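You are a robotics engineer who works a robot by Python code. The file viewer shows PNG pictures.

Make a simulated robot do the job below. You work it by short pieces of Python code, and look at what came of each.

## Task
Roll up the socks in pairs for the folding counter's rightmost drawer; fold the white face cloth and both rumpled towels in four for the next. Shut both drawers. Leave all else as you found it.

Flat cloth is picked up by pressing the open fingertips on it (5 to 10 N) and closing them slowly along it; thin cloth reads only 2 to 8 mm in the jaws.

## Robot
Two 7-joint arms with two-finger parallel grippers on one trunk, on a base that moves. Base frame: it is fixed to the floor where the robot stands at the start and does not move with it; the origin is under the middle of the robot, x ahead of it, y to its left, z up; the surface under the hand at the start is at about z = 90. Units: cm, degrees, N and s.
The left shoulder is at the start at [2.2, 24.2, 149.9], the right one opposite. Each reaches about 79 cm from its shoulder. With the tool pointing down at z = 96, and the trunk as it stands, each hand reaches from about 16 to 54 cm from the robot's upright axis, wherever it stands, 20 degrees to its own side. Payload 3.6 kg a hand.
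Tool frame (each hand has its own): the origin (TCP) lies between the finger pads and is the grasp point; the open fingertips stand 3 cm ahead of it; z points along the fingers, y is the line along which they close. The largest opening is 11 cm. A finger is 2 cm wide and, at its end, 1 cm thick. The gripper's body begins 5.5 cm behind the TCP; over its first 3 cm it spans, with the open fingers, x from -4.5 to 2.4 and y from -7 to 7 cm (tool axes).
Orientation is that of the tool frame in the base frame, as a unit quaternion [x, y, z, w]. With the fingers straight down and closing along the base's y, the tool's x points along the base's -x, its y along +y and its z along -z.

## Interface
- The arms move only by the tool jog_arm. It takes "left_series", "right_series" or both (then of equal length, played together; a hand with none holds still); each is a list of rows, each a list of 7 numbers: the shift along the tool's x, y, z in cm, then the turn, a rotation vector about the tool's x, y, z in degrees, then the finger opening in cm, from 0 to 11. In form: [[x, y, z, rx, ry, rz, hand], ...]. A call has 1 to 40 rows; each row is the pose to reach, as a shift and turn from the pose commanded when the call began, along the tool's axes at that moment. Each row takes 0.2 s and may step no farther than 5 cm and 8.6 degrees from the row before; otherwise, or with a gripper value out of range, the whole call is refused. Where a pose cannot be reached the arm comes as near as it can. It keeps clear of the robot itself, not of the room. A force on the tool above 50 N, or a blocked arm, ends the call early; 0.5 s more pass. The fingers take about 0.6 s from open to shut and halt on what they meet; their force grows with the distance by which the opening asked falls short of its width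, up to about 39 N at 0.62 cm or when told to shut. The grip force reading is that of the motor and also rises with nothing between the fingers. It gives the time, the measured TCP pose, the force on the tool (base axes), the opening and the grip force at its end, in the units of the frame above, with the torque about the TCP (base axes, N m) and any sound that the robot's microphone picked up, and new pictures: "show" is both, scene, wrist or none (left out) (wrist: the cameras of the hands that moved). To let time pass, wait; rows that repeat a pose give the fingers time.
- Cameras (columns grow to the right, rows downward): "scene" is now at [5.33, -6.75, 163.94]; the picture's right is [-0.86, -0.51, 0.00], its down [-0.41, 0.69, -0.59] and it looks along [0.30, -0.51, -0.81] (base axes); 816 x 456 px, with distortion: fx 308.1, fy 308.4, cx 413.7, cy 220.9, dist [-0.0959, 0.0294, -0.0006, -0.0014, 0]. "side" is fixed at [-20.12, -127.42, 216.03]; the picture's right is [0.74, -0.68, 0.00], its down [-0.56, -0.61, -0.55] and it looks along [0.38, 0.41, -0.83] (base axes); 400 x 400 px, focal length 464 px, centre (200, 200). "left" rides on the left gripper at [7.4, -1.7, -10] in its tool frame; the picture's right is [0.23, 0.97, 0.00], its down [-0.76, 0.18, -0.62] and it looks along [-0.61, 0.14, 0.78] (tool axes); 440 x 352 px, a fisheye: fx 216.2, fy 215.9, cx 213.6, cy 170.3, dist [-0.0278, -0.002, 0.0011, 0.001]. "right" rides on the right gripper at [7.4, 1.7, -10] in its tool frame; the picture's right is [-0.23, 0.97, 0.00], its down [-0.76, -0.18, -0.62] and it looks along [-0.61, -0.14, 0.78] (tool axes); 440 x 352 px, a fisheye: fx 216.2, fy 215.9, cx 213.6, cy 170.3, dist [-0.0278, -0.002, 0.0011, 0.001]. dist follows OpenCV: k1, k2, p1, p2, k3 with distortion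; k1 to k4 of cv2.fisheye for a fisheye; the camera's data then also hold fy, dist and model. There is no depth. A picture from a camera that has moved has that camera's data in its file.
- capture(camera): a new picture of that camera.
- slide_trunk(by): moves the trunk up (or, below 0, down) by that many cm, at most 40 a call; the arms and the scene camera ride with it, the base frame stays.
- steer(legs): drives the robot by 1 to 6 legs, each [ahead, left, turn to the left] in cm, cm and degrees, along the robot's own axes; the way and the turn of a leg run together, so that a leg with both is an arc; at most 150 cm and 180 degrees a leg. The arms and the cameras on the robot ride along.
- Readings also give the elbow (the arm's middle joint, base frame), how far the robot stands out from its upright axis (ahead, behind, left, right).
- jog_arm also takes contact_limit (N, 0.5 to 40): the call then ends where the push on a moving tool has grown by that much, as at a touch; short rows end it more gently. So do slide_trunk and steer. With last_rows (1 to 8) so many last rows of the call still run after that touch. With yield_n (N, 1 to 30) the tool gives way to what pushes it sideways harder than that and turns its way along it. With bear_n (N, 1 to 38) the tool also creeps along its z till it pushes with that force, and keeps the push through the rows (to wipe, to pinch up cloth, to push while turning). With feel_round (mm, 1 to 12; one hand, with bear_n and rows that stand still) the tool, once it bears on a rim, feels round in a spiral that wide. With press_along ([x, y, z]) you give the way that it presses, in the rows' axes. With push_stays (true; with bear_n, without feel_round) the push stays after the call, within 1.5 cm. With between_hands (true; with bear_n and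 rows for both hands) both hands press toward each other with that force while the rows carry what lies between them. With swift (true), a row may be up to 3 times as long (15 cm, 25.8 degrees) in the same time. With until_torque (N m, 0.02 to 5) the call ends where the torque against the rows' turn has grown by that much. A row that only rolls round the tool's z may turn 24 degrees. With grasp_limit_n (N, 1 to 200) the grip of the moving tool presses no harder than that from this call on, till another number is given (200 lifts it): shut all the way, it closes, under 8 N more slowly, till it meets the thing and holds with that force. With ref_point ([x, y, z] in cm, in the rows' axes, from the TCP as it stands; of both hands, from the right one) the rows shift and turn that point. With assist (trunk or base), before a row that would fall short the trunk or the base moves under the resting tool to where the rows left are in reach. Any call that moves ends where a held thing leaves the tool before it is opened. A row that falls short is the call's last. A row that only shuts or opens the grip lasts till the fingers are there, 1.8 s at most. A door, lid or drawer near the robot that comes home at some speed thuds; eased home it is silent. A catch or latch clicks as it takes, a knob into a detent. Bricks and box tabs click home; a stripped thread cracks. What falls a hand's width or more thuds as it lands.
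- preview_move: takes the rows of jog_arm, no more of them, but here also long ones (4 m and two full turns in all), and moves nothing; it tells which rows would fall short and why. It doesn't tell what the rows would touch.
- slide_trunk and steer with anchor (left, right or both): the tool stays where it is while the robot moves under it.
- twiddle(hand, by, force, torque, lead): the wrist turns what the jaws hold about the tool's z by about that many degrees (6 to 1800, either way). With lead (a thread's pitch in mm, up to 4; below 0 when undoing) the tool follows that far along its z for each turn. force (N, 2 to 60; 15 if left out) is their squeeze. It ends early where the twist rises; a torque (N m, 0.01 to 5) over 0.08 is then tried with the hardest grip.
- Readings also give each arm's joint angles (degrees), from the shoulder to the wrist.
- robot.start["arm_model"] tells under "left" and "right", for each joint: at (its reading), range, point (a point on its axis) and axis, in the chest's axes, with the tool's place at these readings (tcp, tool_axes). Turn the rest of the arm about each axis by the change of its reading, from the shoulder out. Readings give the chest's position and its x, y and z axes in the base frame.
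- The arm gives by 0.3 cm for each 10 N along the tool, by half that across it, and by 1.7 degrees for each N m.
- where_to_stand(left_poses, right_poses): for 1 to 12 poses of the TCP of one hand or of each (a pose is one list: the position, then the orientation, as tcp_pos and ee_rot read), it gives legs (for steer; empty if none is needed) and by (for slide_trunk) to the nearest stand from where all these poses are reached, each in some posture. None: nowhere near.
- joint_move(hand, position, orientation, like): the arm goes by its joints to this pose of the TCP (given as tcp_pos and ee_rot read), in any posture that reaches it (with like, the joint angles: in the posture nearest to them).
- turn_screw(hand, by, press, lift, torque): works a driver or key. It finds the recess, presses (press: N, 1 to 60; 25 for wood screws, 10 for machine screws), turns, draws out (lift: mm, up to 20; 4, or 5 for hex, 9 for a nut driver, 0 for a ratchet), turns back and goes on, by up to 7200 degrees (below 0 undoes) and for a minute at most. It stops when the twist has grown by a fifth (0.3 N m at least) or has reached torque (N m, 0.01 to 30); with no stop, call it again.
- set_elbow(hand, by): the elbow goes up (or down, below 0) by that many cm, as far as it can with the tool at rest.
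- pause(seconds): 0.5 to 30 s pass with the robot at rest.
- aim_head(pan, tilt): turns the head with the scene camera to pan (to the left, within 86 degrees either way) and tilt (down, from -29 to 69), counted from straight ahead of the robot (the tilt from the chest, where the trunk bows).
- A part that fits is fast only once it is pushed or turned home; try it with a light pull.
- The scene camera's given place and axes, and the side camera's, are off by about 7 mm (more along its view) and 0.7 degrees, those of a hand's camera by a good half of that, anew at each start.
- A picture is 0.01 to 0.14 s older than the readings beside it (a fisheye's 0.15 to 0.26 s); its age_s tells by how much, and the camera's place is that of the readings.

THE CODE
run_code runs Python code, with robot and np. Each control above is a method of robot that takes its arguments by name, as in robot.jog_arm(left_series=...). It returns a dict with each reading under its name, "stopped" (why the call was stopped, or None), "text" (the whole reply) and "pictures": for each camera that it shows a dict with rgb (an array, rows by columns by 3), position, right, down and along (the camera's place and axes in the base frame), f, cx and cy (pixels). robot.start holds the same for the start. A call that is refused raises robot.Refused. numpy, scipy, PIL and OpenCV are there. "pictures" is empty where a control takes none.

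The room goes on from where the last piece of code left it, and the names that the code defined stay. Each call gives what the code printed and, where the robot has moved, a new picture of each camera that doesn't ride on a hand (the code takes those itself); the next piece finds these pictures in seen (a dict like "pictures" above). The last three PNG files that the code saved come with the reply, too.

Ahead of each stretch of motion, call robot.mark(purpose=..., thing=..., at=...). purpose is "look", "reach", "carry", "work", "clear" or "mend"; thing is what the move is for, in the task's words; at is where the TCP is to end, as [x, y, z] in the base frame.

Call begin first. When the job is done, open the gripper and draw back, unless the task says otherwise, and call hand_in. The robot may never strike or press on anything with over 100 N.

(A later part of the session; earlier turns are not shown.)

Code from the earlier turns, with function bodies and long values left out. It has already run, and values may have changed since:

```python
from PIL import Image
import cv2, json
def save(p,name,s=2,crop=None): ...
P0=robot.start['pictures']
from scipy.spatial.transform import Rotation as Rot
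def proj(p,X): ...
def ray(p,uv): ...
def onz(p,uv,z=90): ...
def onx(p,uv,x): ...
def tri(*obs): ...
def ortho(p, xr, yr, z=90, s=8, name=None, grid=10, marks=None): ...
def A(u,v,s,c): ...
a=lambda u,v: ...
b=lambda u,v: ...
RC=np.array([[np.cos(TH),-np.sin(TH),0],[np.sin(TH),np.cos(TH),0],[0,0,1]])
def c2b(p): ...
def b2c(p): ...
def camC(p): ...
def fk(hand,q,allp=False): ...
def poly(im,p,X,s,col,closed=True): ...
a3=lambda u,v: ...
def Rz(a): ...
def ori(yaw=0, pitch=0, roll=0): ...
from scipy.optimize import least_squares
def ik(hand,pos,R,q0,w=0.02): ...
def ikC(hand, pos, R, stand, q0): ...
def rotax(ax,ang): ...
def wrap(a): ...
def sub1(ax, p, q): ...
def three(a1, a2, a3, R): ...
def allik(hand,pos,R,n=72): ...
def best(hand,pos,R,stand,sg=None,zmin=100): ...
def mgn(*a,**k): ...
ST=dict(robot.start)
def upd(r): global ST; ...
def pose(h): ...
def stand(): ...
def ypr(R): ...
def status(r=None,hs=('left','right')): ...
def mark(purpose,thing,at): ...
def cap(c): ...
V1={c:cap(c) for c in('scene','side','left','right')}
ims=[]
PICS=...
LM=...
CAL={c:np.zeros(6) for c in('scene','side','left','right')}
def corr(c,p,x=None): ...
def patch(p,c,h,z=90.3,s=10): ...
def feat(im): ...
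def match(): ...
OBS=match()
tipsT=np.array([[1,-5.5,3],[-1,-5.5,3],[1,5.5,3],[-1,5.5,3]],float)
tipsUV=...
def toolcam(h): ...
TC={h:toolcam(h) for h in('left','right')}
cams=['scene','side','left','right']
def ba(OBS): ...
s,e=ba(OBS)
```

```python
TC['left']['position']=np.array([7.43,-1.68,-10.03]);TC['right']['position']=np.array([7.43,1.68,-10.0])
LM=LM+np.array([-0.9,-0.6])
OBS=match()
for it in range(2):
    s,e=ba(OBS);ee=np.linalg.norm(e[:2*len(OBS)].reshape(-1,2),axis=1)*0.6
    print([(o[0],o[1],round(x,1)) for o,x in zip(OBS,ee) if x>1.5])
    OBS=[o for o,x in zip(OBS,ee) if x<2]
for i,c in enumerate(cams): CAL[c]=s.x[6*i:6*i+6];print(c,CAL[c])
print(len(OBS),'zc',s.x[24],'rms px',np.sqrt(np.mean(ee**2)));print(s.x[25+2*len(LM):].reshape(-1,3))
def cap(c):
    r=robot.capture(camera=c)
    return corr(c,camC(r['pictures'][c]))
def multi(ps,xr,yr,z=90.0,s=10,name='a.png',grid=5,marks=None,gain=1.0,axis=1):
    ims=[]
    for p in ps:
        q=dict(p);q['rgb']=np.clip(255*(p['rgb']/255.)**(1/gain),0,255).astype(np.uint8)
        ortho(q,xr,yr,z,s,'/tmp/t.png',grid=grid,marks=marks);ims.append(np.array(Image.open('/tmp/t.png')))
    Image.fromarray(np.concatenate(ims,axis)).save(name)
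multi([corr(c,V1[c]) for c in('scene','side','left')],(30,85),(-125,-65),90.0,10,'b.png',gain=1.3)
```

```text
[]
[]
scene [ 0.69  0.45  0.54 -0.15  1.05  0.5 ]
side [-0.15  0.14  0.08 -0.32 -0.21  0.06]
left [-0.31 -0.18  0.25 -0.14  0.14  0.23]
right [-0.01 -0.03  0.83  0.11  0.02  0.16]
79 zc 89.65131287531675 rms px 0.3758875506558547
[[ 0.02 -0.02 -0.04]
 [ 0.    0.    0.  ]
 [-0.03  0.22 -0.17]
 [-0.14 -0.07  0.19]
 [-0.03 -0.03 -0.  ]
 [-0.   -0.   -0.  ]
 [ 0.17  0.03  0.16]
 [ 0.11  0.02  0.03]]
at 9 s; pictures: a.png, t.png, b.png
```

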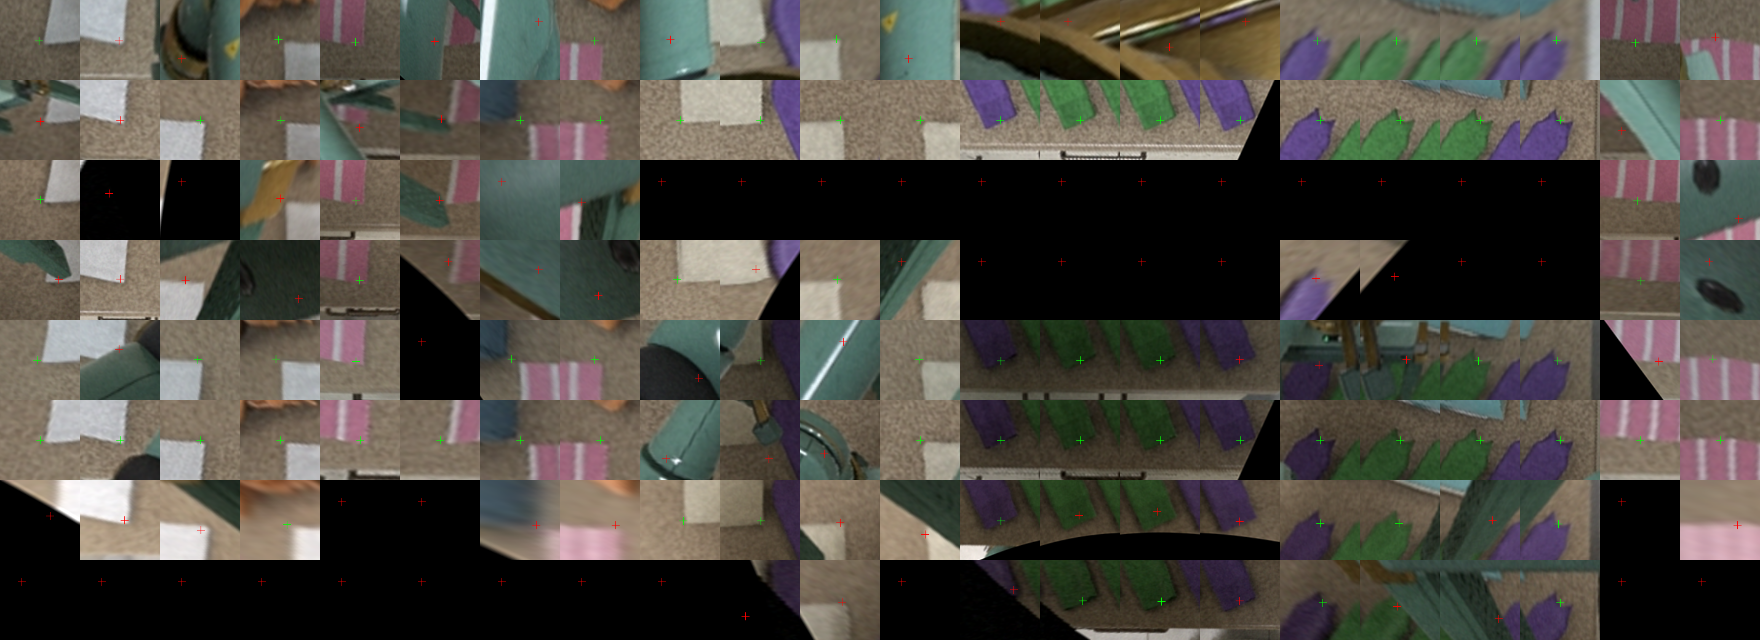

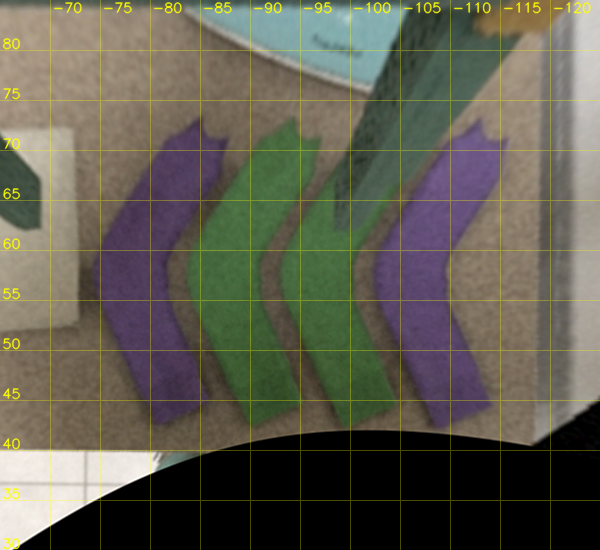

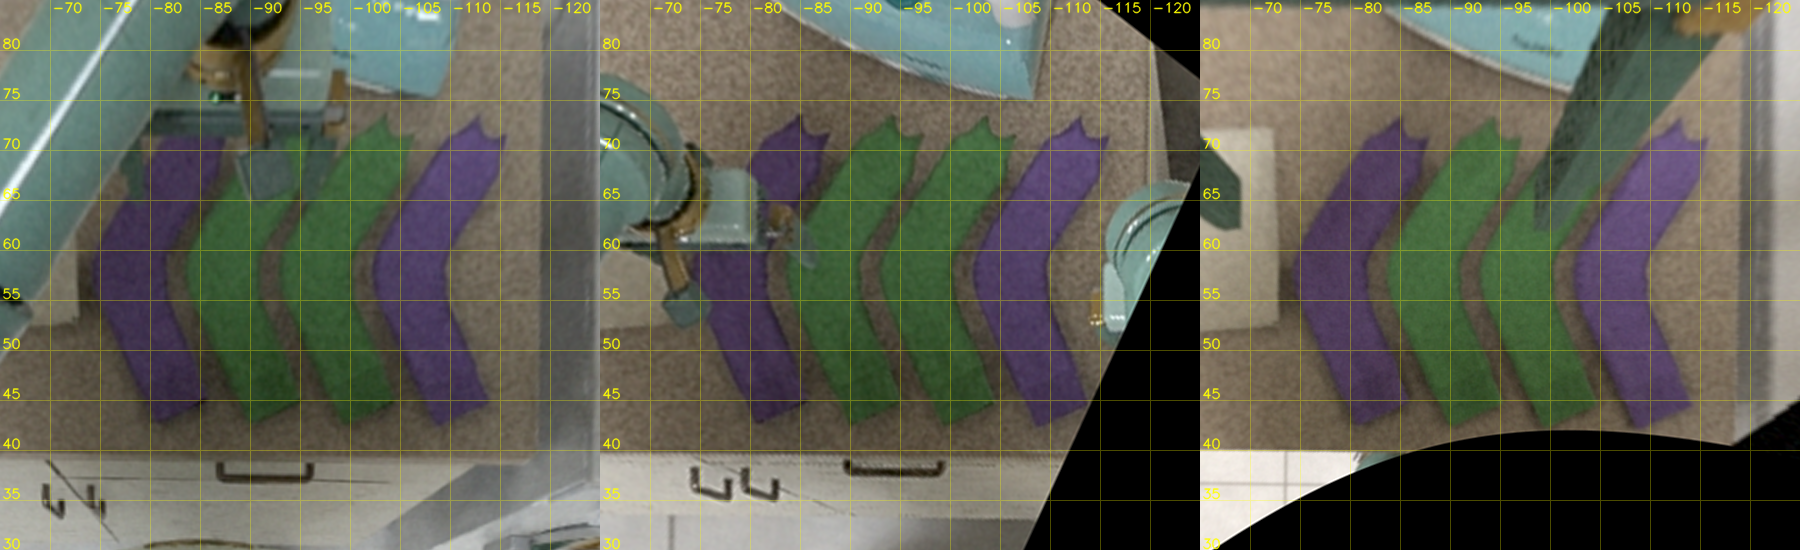

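```python
sdc=corr('side',PICS[1][1]);sc1=corr('scene',V1['scene']);sc0=corr('scene',PICS[0][1]);r1=corr('right',V1['right']);l1=corr('left',V1['left'])
for U in(66,69,72): print('wall cab',onx(sdc,[(237,0),(400,226)],U))
print('base front',onz(sc1,[(410,352.5)],10),onz(sc1,[(410,352.5)],20))
print('plinth',onz(sc1,[(300,354.5),(470,354)],8),onz(sc1,[(300,354.5)],0))
print('washer top front',onz(sc1,[(568,319),(770,313)],85),'washer foot',onz(sc1,[(488,360),(535,355)],0),onz(sc1,[(535,355)],45))
print('handle1',tri((sdc,a(566,933)),(sc1,(413.5,324.5))),tri((sdc,a(652,1118)),(sc1,(452,324.5))))
print('handle2',tri((sdc,a(212,158)),(sc0,b(1328,290)),(corr('right',PICS[3][1]),c_:=A(603,133,4,(0,0)))),tri((sdc,a(272,290)),(sc0,b(1445,200)),(corr('right',PICS[3][1]),A(404,152,4,(0,0)))))
# socks from the first side picture
raw=ortho(sdc,(40,76),(-118,-72),90.0,10,grid=0).astype(float)
f=cv2.GaussianBlur(raw,(0,0),1.5)
green=(f[...,1]-f[...,0])>10;purp=(f[...,2]-f[...,1])>10
from scipy import ndimage as ndi
for m in(purp,green):
    lab,n=ndi.label(m)
    for i in range(1,n+1):
        rr,cc=np.nonzero(lab==i)
        if len(rr)<5000: continue
        U=76-rr/10;V=-72-cc/10
        print('sock',U.mean().round(2),V.mean().round(2),len(rr)/100,[(u,round(V[np.abs(U-u)<.2].mean(),1),round(np.ptp(V[np.abs(U-u)<.2]),1)) for u in(46,50,54,58,62,66,68,70)],U.min(),U.max())
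for st in[(15.5,-85,0,132),(15.5,-100,0,132)]:
    dv=0 if st[1]>-90 else -28.3
    for h,p,R in[('left',(46.2,-82.1+dv,93),ori(-68)),('left',(46.2,-82.1+dv,101),ori(-68)),('right',(68.4,-83.7+dv,93),ori(56)),('right',(68.4,-83.7+dv,93),ori(56,8)),('right',(68.4,-83.7+dv,101),ori(56,8))]:
        print(h,p,best(h,p,R,st,1),best(h,p,R,st,-1))
```

```text
wall cab [[  66.    -46.17  154.79]
 [  66.   -105.98  149.34]]
wall cab [[  69.    -40.86  150.8 ]
 [  69.   -104.58  145.  ]]
wall cab [[  72.    -35.56  146.81]
 [  72.   -103.18  140.65]]
base front [[ 42.64 -86.35  10.  ]] [[ 41.18 -86.31  20.  ]]
plinth [[  42.51  -34.15    8.  ]
 [  41.42 -114.82    8.  ]] [[ 43.65 -31.47   0.  ]]
washer top front [[  38.24 -126.72   85.  ]
 [  37.28 -184.36   85.  ]] washer foot [[  39.31 -125.03    0.  ]
 [  40.58 -149.38    0.  ]] [[  34.99 -131.8    45.  ]]
handle1 (array([ 39.24, -87.15,  80.93]), array([0., 0.])) (array([ 39.  , -97.12,  81.43]), array([0.13, 0.13]))
handle2 (array([ 39.74, -37.18,  81.7 ]), array([0.06, 0.19, 0.14])) (array([ 39.62, -47.03,  81.77]), array([0.07, 0.2 , 0.16]))
sock 58.15 -80.62 209.81 [(46, np.float64(-82.1), np.float64(6.7)), (50, np.float64(-80.5), np.float64(7.2)), (54, np.float64(-78.8), np.float64(7.3)), (58, np.float64(-77.9), np.float64(7.6)), (62, np.float64(-79.4), np.float64(7.9)), (66, np.float64(-81.9), np.float64(8.0)), (68, np.float64(-83.1), np.float64(7.9)), (70, np.float64(-84.0), np.float64(6.9))] 42.7 73.3
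sock 57.83 -108.63 208.76 [(46, np.float64(-110.0), np.float64(6.8)), (50, np.float64(-108.4), np.float64(7.1)), (54, np.float64(-106.6), np.float64(7.2)), (58, np.float64(-105.9), np.float64(7.4)), (62, np.float64(-107.6), np.float64(7.8)), (66, np.float64(-110.1), np.float64(8.0)), (68, np.float64(-111.2), np.float64(7.6)), (70, np.float64(-112.2), np.float64(6.7))] 42.4 73.1
sock 58.04 -89.95 206.99 [(46, np.float64(-91.4), np.float64(6.7)), (50, np.float64(-89.8), np.float64(7.1)), (54, np.float64(-88.1), np.float64(7.2)), (58, np.float64(-87.2), np.float64(7.5)), (62, np.float64(-88.8), np.float64(7.8)), (66, np.float64(-91.3), np.float64(8.0)), (68, np.float64(-92.5), np.float64(7.7)), (70, np.float64(-93.4), np.float64(6.8))] 42.7 73.2
sock 57.93 -99.28 206.56 [(46, np.float64(-100.7), np.float64(6.7)), (50, np.float64(-99.1), np.float64(7.2)), (54, np.float64(-97.4), np.float64(7.1)), (58, np.float64(-96.6), np.float64(7.4)), (62, np.float64(-98.2), np.float64(7.8)), (66, np.float64(-100.7), np.float64(8.0)), (68, np.float64(-101.9), np.float64(7.7)), (70, np.float64(-102.8), np.float64(6.7))] 42.6 73.1
left (46.2, -82.1, 93) (17, [21, 7, -51, 106, 143, 147, 110], [30, -59, 104]) (38, [42, 17, -75, 106, 87, -122, 53], [39, -54, 110])
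left (46.2, -82.1, 101) (12, [109, 2, -133, 114, -100, 52, -160], [48, -62, 140]) (30, [55, 18, -78, 114, 106, -129, 67], [43, -54, 115])
right (68.4, -83.7, 93) None None
right (68.4, -83.7, 93) (19, [68, -4, -89, 41, -128, 79, 148], [46, -104, 120]) (19, [68, -4, -89, 41, 97, -79, 13], [46, -104, 120])
right (68.4, -83.7, 101) (24, [71, 1, -79, 55, -139, 95, 148], [47, -107, 122]) (25, [75, 2, -89, 55, 104, -89, 23], [48, -107, 124])
left (46.2, -110.39999999999999, 93) (11, [30, -12, -61, 82, 151, 134, 128], [34, -85, 107]) (17, [54, -6, -89, 82, 89, -109, 54], [42, -82, 114])
left (46.2, -110.39999999999999, 101) (10, [40, -11, -63, 90, 149, 154, 122], [38, -85, 110]) (18, [67, -5, -89, 90, 104, -113, 64], [46, -81, 120])
right (68.4, -112.0, 93) (31, [69, 13, -90, 54, -130, 88, 141], [46, -129, 121]) (36, [69, 13, -90, 54, 101, -88, 12], [46, -129, 121])
right (68.4, -112.0, 93) (29, [63, 19, -81, 62, -135, 84, 143], [45, -132, 119]) (42, [68, 19, -91, 62, 99, -77, 11], [46, -132, 121])
right (68.4, -112.0, 101) (28, [70, 23, -80, 72, -135, 94, 144], [46, -134, 123]) (47, [77, 24, -91, 72, 106, -86, 18], [46, -134, 125])
at 9 s; pictures: none, as the robot has not moved
```

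```python
from scipy.spatial.transform import Slerp
from scipy.ndimage import gaussian_filter1d
GR={'left':11.0,'right':11.0}
def W(p=None,R=None,g=None): return (None if p is None else np.array(p,float),R,g)
def plan(ways,v=4.0,w=7.5,gr=2.5,smooth=1.5,hold=0,ease=True):
    # ways: {hand:[W,...]} same length; v cm/row, w deg/row; returns rows and absolute poses
    H=list(ways);K={}
    for h in H:
        p,R=pose(h);ks=[(p,R,GR[h])]
        for (a_,b_,g) in ways[h]: ks.append((ks[-1][0] if a_ is None else a_,ks[-1][1] if b_ is None else b_,ks[-1][2] if g is None else g))
        K[h]=ks
    n=len(K[H[0]]);T=[0]
    for i in range(1,n):
        d=0.05
        for h in H:
            a_,b_=K[h][i-1],K[h][i]
            d=max(d,np.linalg.norm(b_[0]-a_[0])/v,np.degrees(Rot.from_matrix(b_[1]@a_[1].T).magnitude())/w,abs(b_[2]-a_[2])/gr)
        T.append(T[-1]+d)
    T=np.array(T);M=600;tt=np.linspace(0,T[-1],M)
    N=max(1,int(np.ceil(T[-1]+(1.5 if ease and T[-1]>1.5 else 0))))
    if ease and N>=4:
        sp=np.ones(N);sp[0]=sp[-1]=0.4;sp[1]=sp[-2]=0.85;s=np.cumsum(sp)/sp.sum()
    else: s=np.arange(1,N+1)/N
    out={};ab={}
    for h in H:
        ks=K[h];P=np.array([k[0] for k in ks]);Rs=Rot.from_matrix(np.array([k[1] for k in ks]))
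        X=np.c_[np.array([np.interp(tt,T,P[:,j]) for j in range(3)]).T,Slerp(T,Rs)(np.clip(tt,0,T[-1])).as_quat()]
        for i in range(1,M):
            if X[i,3:]@X[i-1,3:]<0: X[i,3:]*=-1
        if smooth and n>2:
            sg=min(smooth*0.4/T[-1]*M,M/8)
            Xp=np.r_[2*X[0]-X[:0:-1],X,2*X[-1]-X[-2::-1]];X=gaussian_filter1d(Xp,sg,axis=0)[M-1:2*M-1]
        G=np.interp(s*T[-1],T,[k[2] for k in ks])
        Xi=np.array([np.interp(s*T[-1],tt,X[:,j]) for j in range(7)]).T
        p0,R0_=ks[0][0],ks[0][1];rows=[];ab[h]=[]
        for x,g in zip(Xi,G):
            R=Rot.from_quat(x[3:]).as_matrix();ab[h].append((x[:3],R,g))
            rows.append([float(z) for z in np.r_[R0_.T@(x[:3]-p0),np.degrees(Rot.from_matrix(R0_.T@R).as_rotvec()),np.clip(g,0,11)]])
        out[h+'_series']=rows+[rows[-1]]*hold
    return out,ab
def prev(ways,**k):
    out,ab=plan(ways,**k);r=robot.preview_move(**out);print(len(list(out.values())[0]),'rows:',r['text'][:900]);return r
def go(ways,v=4.0,w=7.5,gr=2.5,smooth=1.5,hold=0,ease=True,quiet=False,check=True,**kw):
    out,ab=plan(ways,v,w,gr,smooth,hold,ease)
    r=upd(robot.jog_arm(**out,**kw))
    for h in ways: GR[h]=out[h+'_series'][-1][6]
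    if not quiet or r.get('stopped'): status(r,list(ways))
    if check:
        for h in ways:
            e=np.linalg.norm(pose(h)[0]-ab[h][-1][0])
            if e>0.7: print('  !! off target',h,(pose(h)[0]-ab[h][-1][0]).round(2))
    return r
def quatB(R): return [float(x) for x in Rot.from_matrix(RC@R).as_quat()]
def fkC(h,q,st=None):
    st=stand() if st is None else st;Rb=Rz(st[2]);o=np.array([st[0],st[1],st[3]]);p,R,pts,_=fk(h,q,True)
    return Rb@p+o,Rb@R,pts@Rb.T+o
st=np.array([15.5,-85,0,149.9])
bb=best('right',(60,-100,119),ori(56,5),st,-1);print(bb)
for s_ in np.linspace(0,1,9):
    q=np.array(ST['right_joint angles'])*(1-s_)+np.array(bb[1])*s_;p,R,pts=fkC('right',q,st);print(p.round(),R[:,2],pts[5].round(),pts[3].round())
print(best('right',(66,-85,119),ori(56,8),st,-1),best('left',(46.2,-82.1,119),ori(-68),st,-1))
prev({'left':[W((43,-82,119),ori(-68),3.5)]})
```

```text
(47, [81, 36, -99, 97, 104, -85, 32], [44, -125, 145])
[  51. -123.  111.] [ 0.   -0.01 -1.  ] [  51. -123.  130.] [  23. -122.  122.]
[  62. -125.  117.] [ 0.37 -0.42 -0.83] [  55. -117.  133.] [  28. -122.  123.]
[  72. -122.  128.] [ 0.77 -0.51 -0.38] [  57. -112.  136.] [  32. -122.  125.]
[  76. -111.  140.] [ 0.97 -0.21  0.12] [  58. -107.  138.] [  35. -122.  128.]
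[ 75. -97. 146.] [0.87 0.32 0.38] [  58. -103.  139.] [  38. -123.  131.]
[ 69. -86. 144.] [0.55 0.8  0.25] [  58. -101.  139.] [  41. -123.  134.]
[ 63. -82. 135.] [ 0.22  0.95 -0.22] [  58. -100.  139.] [  42. -124.  138.]
[ 60. -87. 125.] [ 0.05  0.67 -0.74] [  59. -100.  139.] [  44. -124.  142.]
[  61. -100.  119.] [ 0.06  0.07 -1.  ] [  59. -102.  138.] [  44. -125.  145.]
(31, [76, 8, -90, 67, 103, -89, 30], [48, -110, 142]) (30, [55, 18, -78, 114, 106, -129, 67], [43, -54, 133])
11 rows: every row is in reach
at 9 s; pictures: scene, side
```

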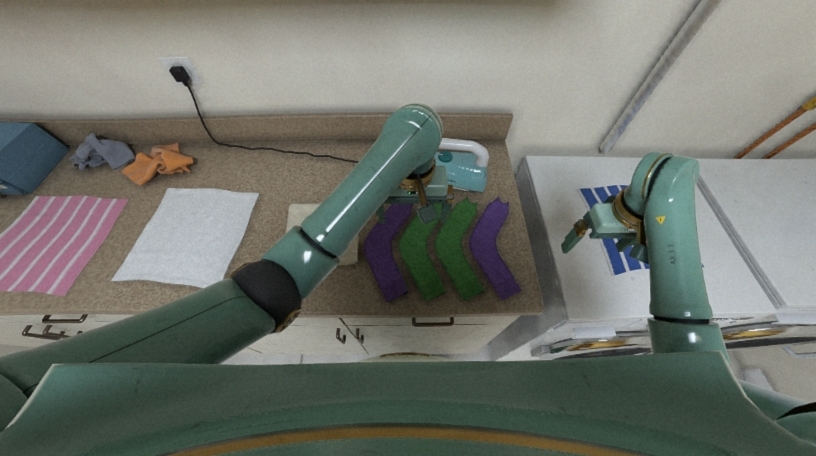

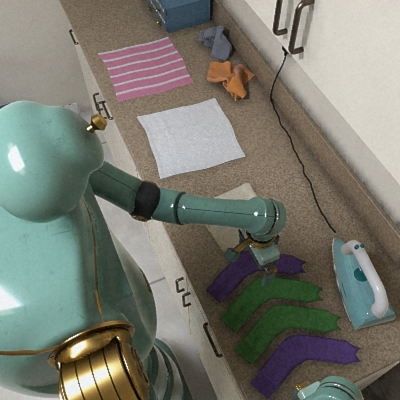

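```python
st=stand()
def cands(hand,pos,R,st):
    Rb=Rz(st[2]);o=np.array([st[0],st[1],st[3]]);Q,EL,mg=allik(hand,Rb.T@(np.array(pos,float)-o),Rb.T@R);return Q,EL@Rb.T+o,mg
tp=(49,-119,111);Q,EL,mg=cands('right',tp,ori(40),st)
k=(Q[:,5]<0)&(np.abs(Q[:,1])<90)&(mg>20)
for q,e in zip(Q[k][::2],EL[k][::2]):
    tips=np.array([fkC('right',np.array(ST['right_joint angles'])*(1-s_)+q*s_,st)[0] for s_ in np.linspace(0,1,21)])
    print(q.round(),e.round(),tips.max(0).round(),tips.min(0).round())
```

```text
[  85.   59. -122.  104.   94.  -65.   27.] [  32. -135.  147.] [ 71. -93. 141.] [  47. -126.  111.]
[  71.   62. -103.  104.   93.  -75.   28.] [  30. -136.  144.] [ 71. -96. 141.] [  47. -128.  111.]
[ 54.  62. -82. 104.  92. -85.  28.] [  28. -136.  140.] [ 70. -99. 140.] [  47. -130.  111.]
[ 39.  60. -62. 104.  91. -94.  29.] [  26. -135.  137.] [  69. -101.  139.] [  47. -132.  111.]
[  28.   56.  -46.  104.   90. -104.   29.] [  25. -134.  134.] [  68. -103.  138.] [  47. -134.  111.]
[  20.   50.  -33.  104.   89. -113.   29.] [  23. -132.  131.] [  68. -104.  138.] [  47. -135.  111.]
[  14.   43.  -23.  104.   88. -122.   28.] [  22. -130.  128.] [  67. -105.  137.] [  47. -135.  111.]
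[  11.   36.  -14.  104.   86. -131.   28.] [  22. -127.  125.] [  66. -105.  137.] [  47. -136.  111.]
[  10.   28.   -7.  104.   84. -139.   27.] [  21. -124.  123.] [  66. -106.  137.] [  47. -136.  111.]
at 9 s; pictures: none, as the robot has not moved
```

```python
tp=(47,-119,107);Q,EL,mg=cands('right',tp,ori(40),stand())
i=np.argmin(np.abs(Q-np.array([20,50,-33,104,89,-113,29])).sum(1));print(Q[i].round())
mark('reach','purple sock',(68.4,-83.7,93))
r=upd(robot.joint_move(hand='right',position=[float(x) for x in c2b(tp)],orientation=quatB(ori(40)),like=[float(x) for x in Q[i]]));status(r)
def drive(U,V,hd=0,**k):
    s=stand();dt=hd-s[2];d=Rz(-s[2]-dt/2)[:2,:2]@np.array([U-s[0],V-s[1]])
    if abs(dt)>1: d=d*np.radians(dt/2)/np.sin(np.radians(dt/2))
    r=upd(robot.steer(legs=[[float(d[0]),float(d[1]),float(dt)]],**k));status(r);return r
r=drive(15.2,-85.2,0)
ways={'left':[W((46.2,-82.1,119),ori(-68),3.2)],'right':[W((66.5,-85.5,119),ori(56,8),3.2)]}
prev(ways)
```

```text
[  14.   49.  -33.  103.   81. -105.   24.]
t 14.2 stand [ 12.2 -85.2  -0.4 149.8]
  left [ 52.77 -86.92 114.07] ypr [-0.5 -0.4  0.1] w 11.0 gf 0.1 F [0. 0. 0.] q [  33   -9  -41   81   74 -145  102] el [ 33. -68. 125.]
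  right [  47.02 -119.05  106.99] ypr [40.3 -0.   0. ] w 11.0 gf 0.0 F [-0.   0.4 -0.4] q [  15   50  -35  103   82 -104   24] el [  22. -132.  130.]
t 15.8 stand [ 15.1 -85.   -0.2 149.8]
  left [ 55.77 -86.59 114.1 ] ypr [-0.1 -0.4  0.1] w 11.0 gf 0.0 F [0.  0.  0.1] q [  33   -9  -41   81   74 -145  102] el [ 36. -68. 125.]
  right [  50.29 -118.77  107.02] ypr [40.7 -0.  -0.1] w 11.0 gf 0.0 F [-0.1 -0.   0. ] q [  15   50  -35  103   82 -104   24] el [  25. -132.  130.]
12 rows: every row is in reach
at 16 s; pictures: scene, side
```

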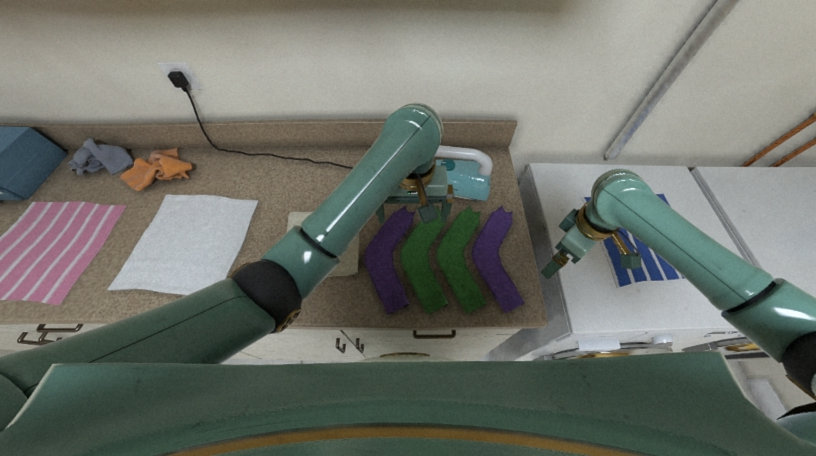

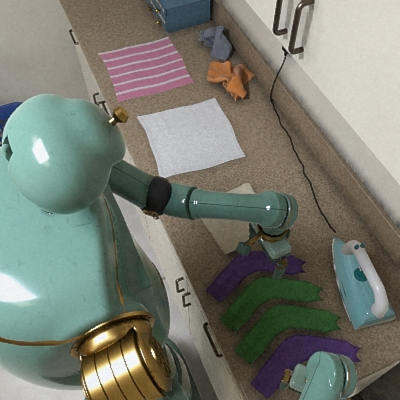

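```python
ways={'left':[W((46.2,-82.1,116),ori(-68),3.2)],'right':[W((67.8,-84.3,116),ori(56,8),3.2)]}
r=go(ways)
r=upd(robot.slide_trunk(by=-18));status(r)
V={c:cap(c) for c in('scene','left','right')}
save(np.concatenate([V['left']['rgb'],V['right']['rgb']],1),'b.png',2)
def tips(h,w=None):
    p,R=pose(h);w=ST[h+'_grip_width'] if w is None else w
    return [p+R@np.array([x,s*(w/2+t),3]) for x in(-1,1) for s in(-1,1) for t in(0,1)]
multi([V['left'],V['right']],(38,78),(-100,-68),90.0,16,'a.png',marks=tips('left')+tips('right'),gain=1.3)
```

```text
| left joints allow a turn about the tool's z of: [240.0, -110.0]
  | right joints allow a turn about the tool's z of: [160.0, -190.0]
t 18.7 stand [ 15.1 -85.   -0.2 149.8]
  left [ 46.3  -82.09 115.98] ypr [-68.1  -0.1   0.1] w 3.19 gf 0.1 F [ 0.1 -0.2  0. ] q [  42   16  -68  111  101 -140   64] el [ 39. -55. 128.]
  right [ 67.92 -84.26 116.04] ypr [55.9  7.8 -0.1] w 3.19 gf 0.0 F [-0.1  0.1 -0.1] q [  56   -5  -50   53   74 -108   21] el [  44. -104.  134.]
t 21.4 stand [ 15.1 -85.   -0.2 131.9]
  left [ 46.27 -82.07  98.05] ypr [-67.8   0.    0.2] w 3.19 gf 0.1 F [0. 0. 0.] q [  74   19  -99  114   98 -102   62] el [ 47. -53. 121.]
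  right [ 67.89 -84.28  98.07] ypr [55.9  8.  -0.1] w 3.19 gf 0.1 F [0.1 0.  0.2] q [  52   -7  -40   61   67 -117   23] el [  43. -104.  113.]
at 21 s; pictures: scene, side, b.png, t.png, a.png
```

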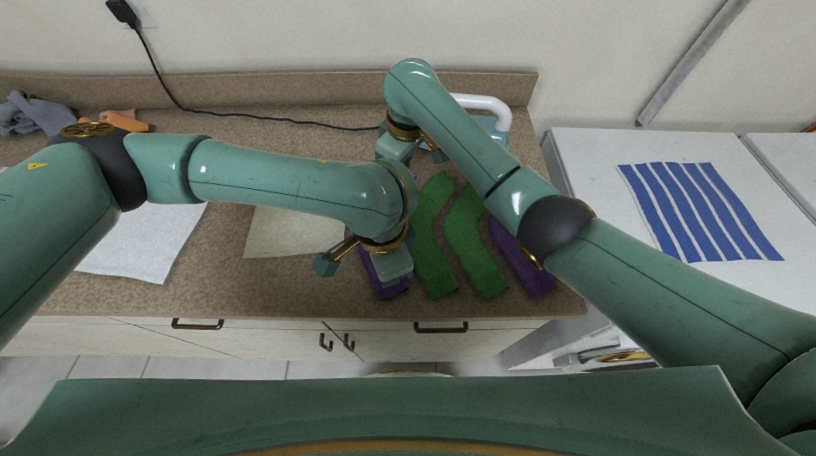

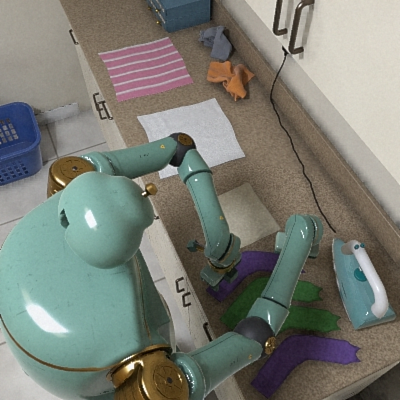

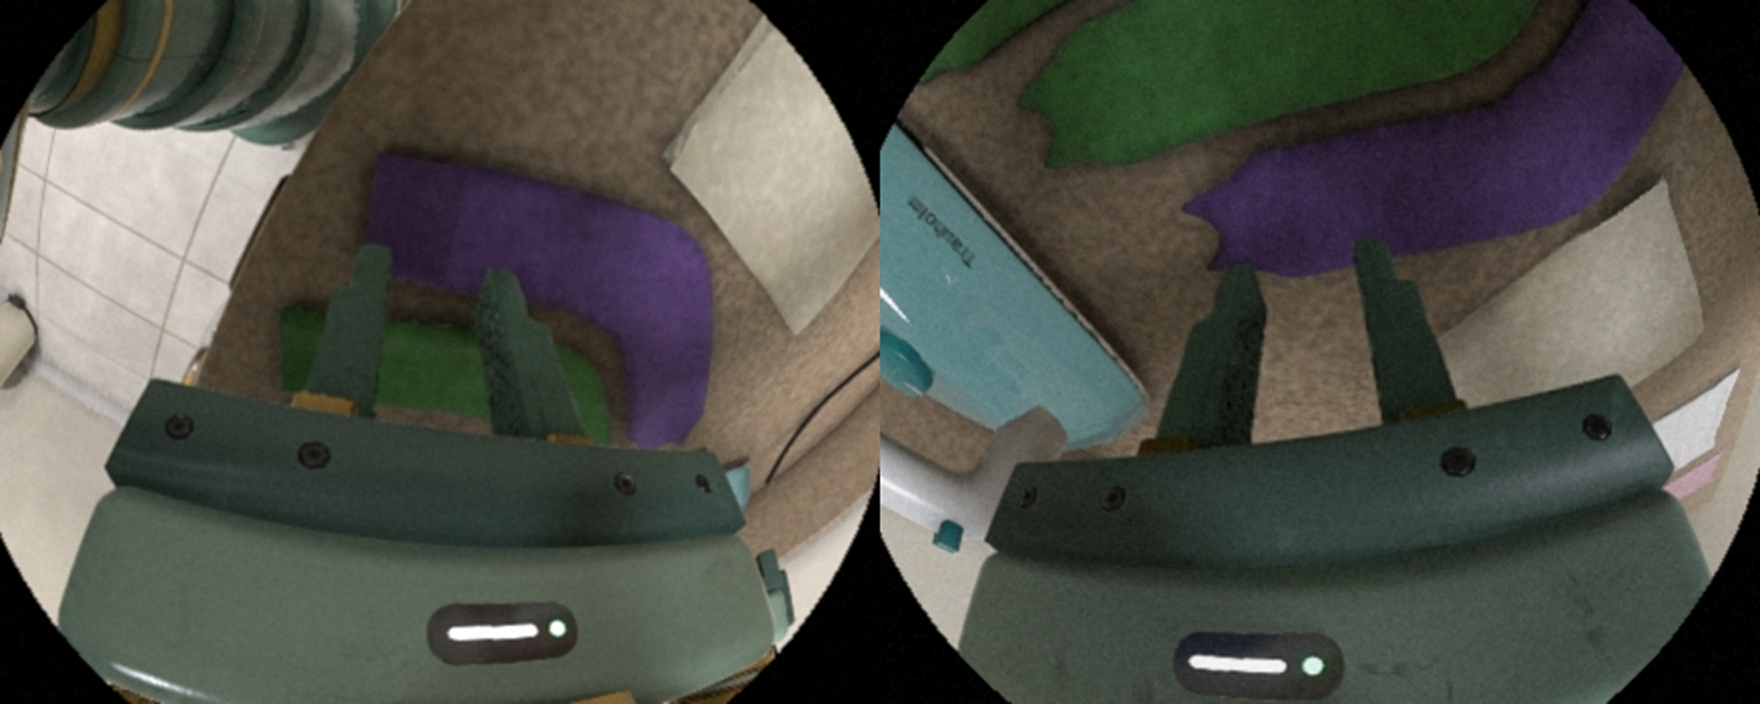

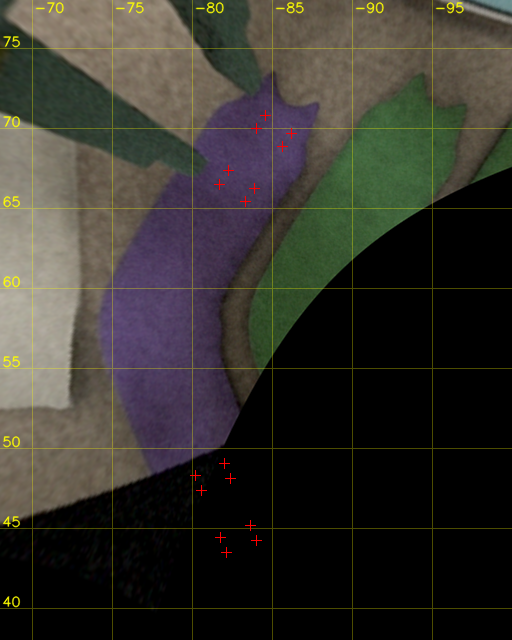

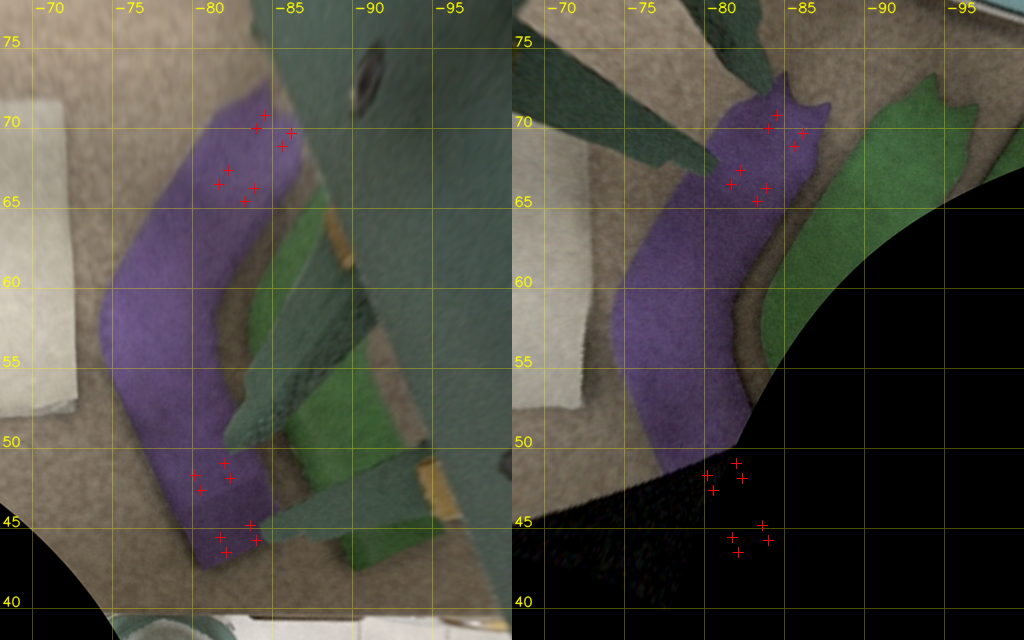

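```python
def ortho(p,xr,yr,z=90,s=8,name=None,grid=10,marks=None):
    xs=np.arange(xr[1],xr[0],-1/s);ys=np.arange(yr[1],yr[0],-1/s)
    Y,X=np.meshgrid(ys,xs)
    uv=proj(p,np.c_[X.ravel(),Y.ravel(),np.full(X.size,z)]).reshape(X.shape+(2,)).astype(np.float32)
    im=cv2.remap(p['rgb'],uv[...,0],uv[...,1],cv2.INTER_CUBIC)
    if grid:
        ov=im.copy();gx=np.arange(np.ceil(xr[0]/grid)*grid,xr[1],grid);gy=np.arange(np.ceil(yr[0]/grid)*grid,yr[1],grid)
        for x in gx: r=int(round((xr[1]-x)*s));cv2.line(ov,(0,r),(im.shape[1],r),(255,255,0),1)
        for y in gy: c=int(round((yr[1]-y)*s));cv2.line(ov,(c,0),(c,im.shape[0]),(255,255,0),1)
        im=cv2.addWeighted(im,0.78,ov,0.22,0)
        for x in gx: r=int(round((xr[1]-x)*s));cv2.putText(im,'%g'%x,(2,r-2),0,0.45,(255,255,0),1,cv2.LINE_AA)
        for y in gy: c=int(round((yr[1]-y)*s));cv2.putText(im,'%g'%y,(c+2,12),0,0.45,(255,255,0),1,cv2.LINE_AA)
    if marks is not None:
        for m in marks: cv2.drawMarker(im,(int(round((yr[1]-m[1])*s)),int(round((xr[1]-m[0])*s))),(255,0,0),cv2.MARKER_CROSS,8,1)
    if name: Image.fromarray(im).save(name)
    return im
def bright(p,gain):
    q=dict(p);q['rgb']=np.clip(255*(p['rgb']/255.)**(1/gain),0,255).astype(np.uint8);return q
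def multi(ps,xr,yr,z=90.0,s=10,name='a.png',grid=5,marks=None,gain=1.0,axis=1):
    Image.fromarray(np.concatenate([ortho(bright(p,gain),xr,yr,z,s,grid=grid,marks=marks) for p in ps],axis)).save(name)
def hands(hs=('left','right'),name='b.png',gain=1.3,s=2,rows=260):
    for h in hs: V[h]=cap(h)
    save(np.concatenate([bright(V[h],gain)['rgb'][:rows] for h in hs],1),name,s)
def pinch(hs,force=6,wait=4,step=0.45,to=0.0,**kw):
    n=int(np.ceil(max(GR[h]-to for h in hs)/step));out={}
    for h in hs: out[h+'_series']=[[0,0,0,0,0,0,float(GR[h])]]*wait+[[0,0,0,0,0,0,float(g)] for g in np.linspace(GR[h],to,n+1)[1:]]+[[0,0,0,0,0,0,to]]
    r=upd(robot.jog_arm(**out,bear_n=force,**kw))
    for h in hs: GR[h]=to
    status(r,hs);return r
mark('reach','purple sock',(46.2,-82.1,93))
r=go({'left':[W((46.3,-82.1,93.9))],'right':[W((68.2,-83.6,94.0))]},v=2)
r=pinch(['left','right'])
hands()
```

```text
| left joints allow a turn about the tool's z of: [230.0, -110.0]
  | right joints allow a turn about the tool's z of: [160.0, -190.0]
t 22.6 stand [ 15.1 -85.   -0.2 131.8]
  left [ 46.26 -82.15  93.85] ypr [-67.9  -0.1   0.1] w 3.19 gf 0.1 F [-0.1 -0.   0.3] q [  68   18 -100  110   91  -98   58] el [ 46. -54. 118.]
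  right [ 68.27 -83.58  93.9 ] ypr [55.9  7.8  0. ] w 3.19 gf 0.0 F [ 0.3 -0.1 -0.1] q [  52   -8  -43   52   62 -105   16] el [  43. -103.  113.]
  | left_mean force: [0.29, -0.03, 4.78]
  | right_mean force: [-0.53, 0.02, 4.59]
  | left joints allow a turn about the tool's z of: [220.0, -110.0]
  | right joints allow a turn about the tool's z of: [170.0, -190.0]
t 27.0 stand [ 15.1 -85.   -0.2 131.8]
  left [ 46.36 -82.13  93.03] ypr [-67.8   0.1  -0.2] w 0.31 gf 39.3 F [0.1 0.3 6.2] q [  67   18 -100  108   90  -97   56] el [ 46. -54. 118.]
  right [ 68.34 -83.44  93.07] ypr [56.   8.1  0.2] w 0.31 gf 38.5 F [-1.1  0.3  4.5] q [  52   -9  -43   49   61 -102   14] el [  43. -102.  113.]
at 28 s; pictures: scene, side, b.png
```

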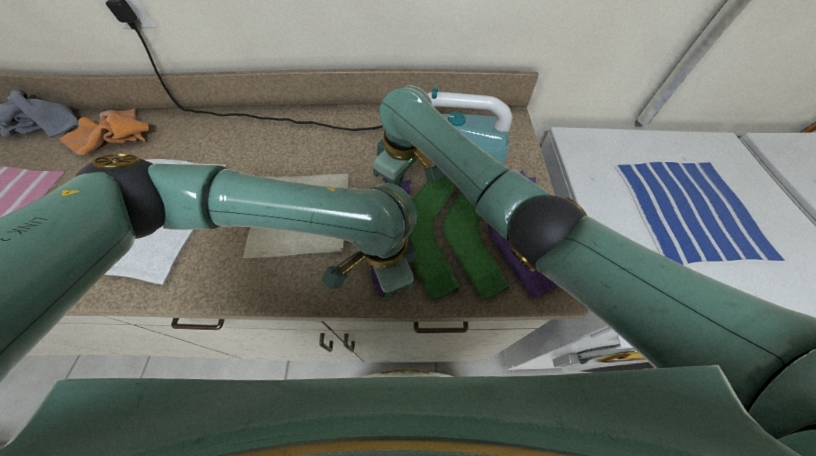

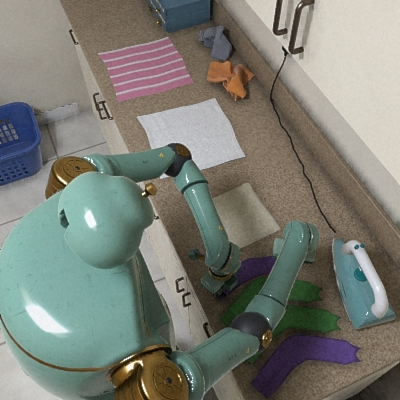

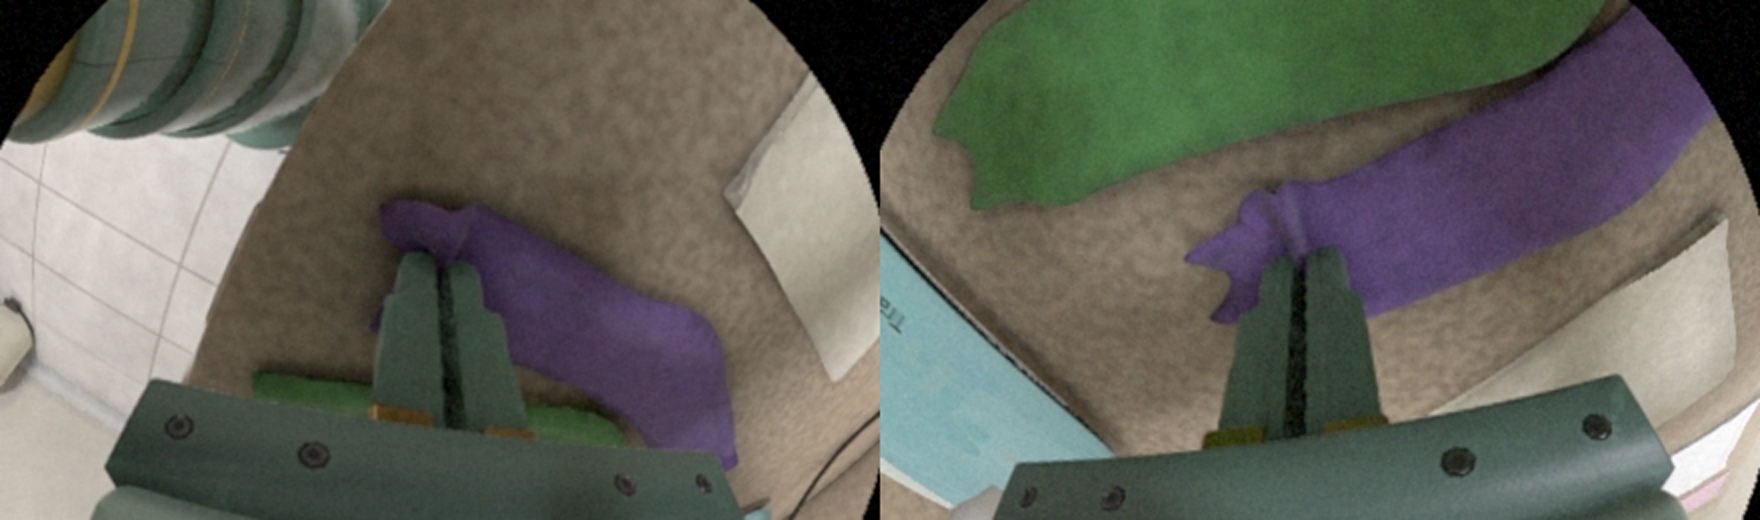

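```python
mark('carry','purple sock',(46.3,-110.1,93.5))
r=go({'left':[W((46.3,-82.6,99)),W((46.3,-85,103))],'right':[W((68.2,-84.0,99)),W((68.2,-86.4,103))]},v=2.2)
hands()
```

```text
| left joints allow a turn about the tool's z of: [260.0, -110.0]
  | right joints allow a turn about the tool's z of: [150.0, -200.0]
t 30.7 stand [ 15.1 -85.   -0.2 131.8]
  left [ 46.21 -84.99 102.79] ypr [-67.8   0.1  -0.4] w 0.31 gf 39.1 F [ 0.7  0.  -0.1] q [  81   14  -97  114  107 -103   66] el [ 49. -56. 125.]
  right [ 68.19 -86.42 102.68] ypr [55.9  7.9  0.2] w 0.28 gf 39.1 F [-0.3 -0.1 -0.1] q [  53   -5  -36   68   76 -131   30] el [  44. -105.  113.]
at 32 s; pictures: scene, side, b.png
```

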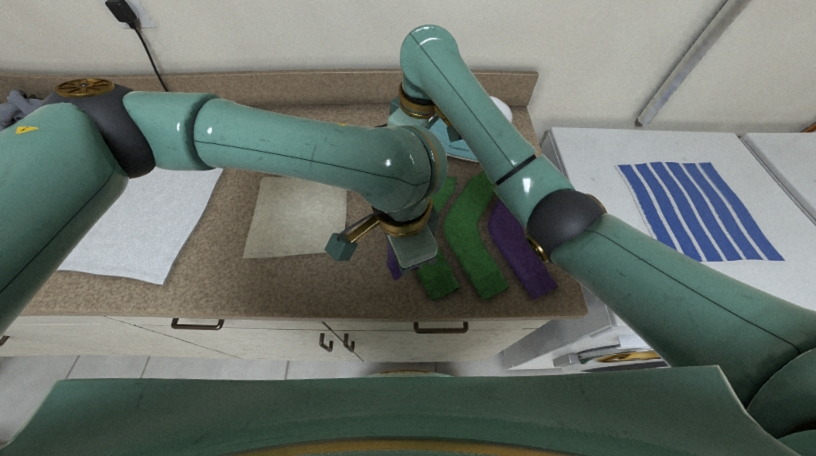

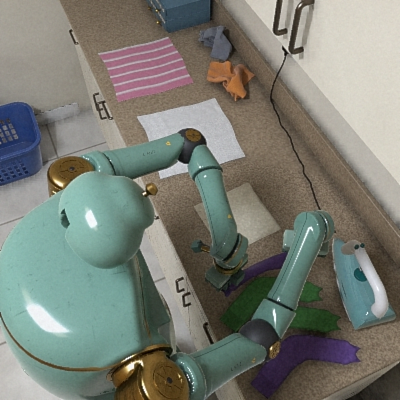

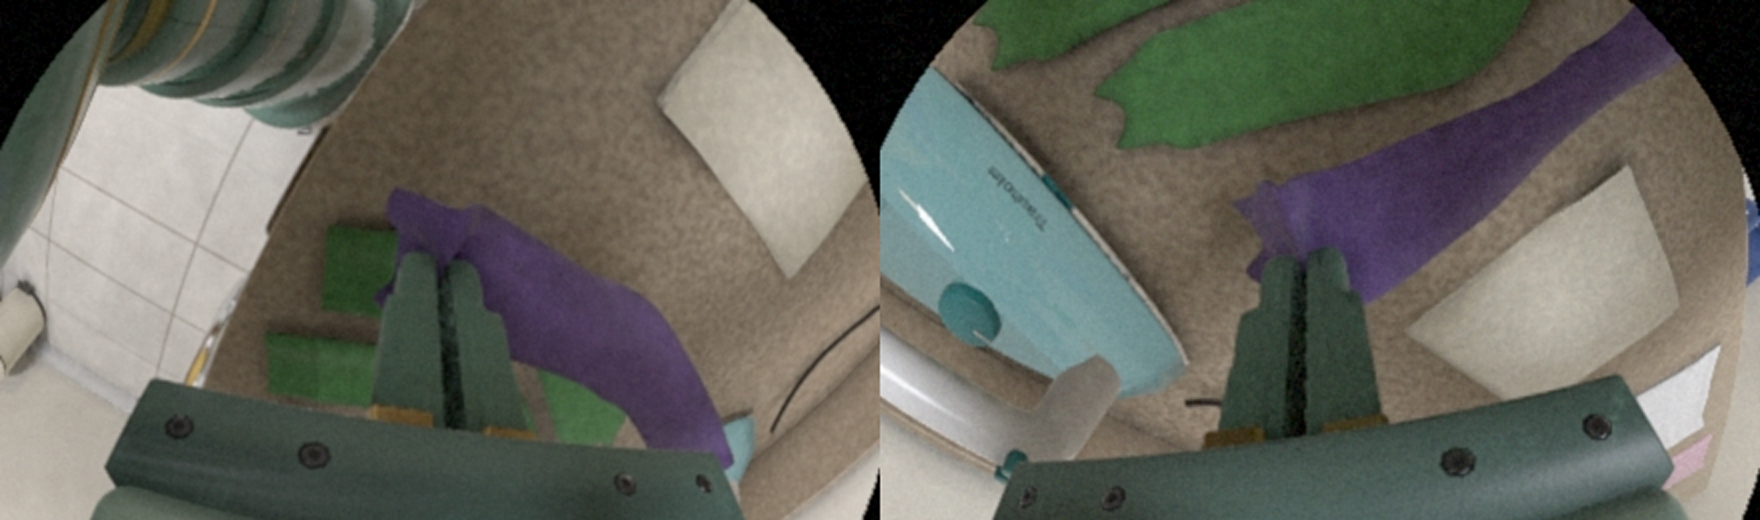

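```python
r=drive(15.1,-99,0)
r=go({'left':[W((46.0,-106.5,101.5),ori(-68)),W((46.0,-108.6,97.5))],'right':[W((68.3,-107.9,101.5),ori(56,8)),W((68.4,-110.0,97.5))]},v=2.2)
hands()
multi([V['left'],V['right']],(38,78),(-122,-92),90.0,16,'a.png',marks=tips('left')+tips('right'),gain=1.3)
```

```text
t 38.4 stand [ 15.3 -99.1   0.5 131.8]
  left [ 46.32 -98.65 102.76] ypr [-67.4   0.1  -0.4] w 0.31 gf 38.8 F [ 0.7 -0.3  0. ] q [  81   14  -97  114  107 -103   66] el [ 49. -70. 125.]
  right [ 68.3  -99.97 102.66] ypr [56.3  8.   0.3] w 0.28 gf 38.5 F [-0.7  0.2 -0.6] q [  53   -5  -36   68   76 -131   30] el [  44. -119.  114.]
  | left joints allow a turn about the tool's z of: [170.0, -110.0]
  | right joints allow a turn about the tool's z of: [120.0, -190.0]
t 41.7 stand [ 15.3 -99.1   0.5 131.8]
  left [  45.97 -108.65   97.53] ypr [-68.    0.1   0.1] w 0.31 gf 38.5 F [1.  0.  0.1] q [  73   -5 -100   92  101 -100   62] el [ 48. -80. 121.]
  right [  68.4  -110.02   97.56] ypr [55.9  8.4  0. ] w 0.28 gf 38.7 F [-0.7  0.1 -0.2] q [  45    7  -32   75   74 -125   19] el [  42. -125.  110.]
at 43 s; pictures: scene, side, b.png, a.png
```

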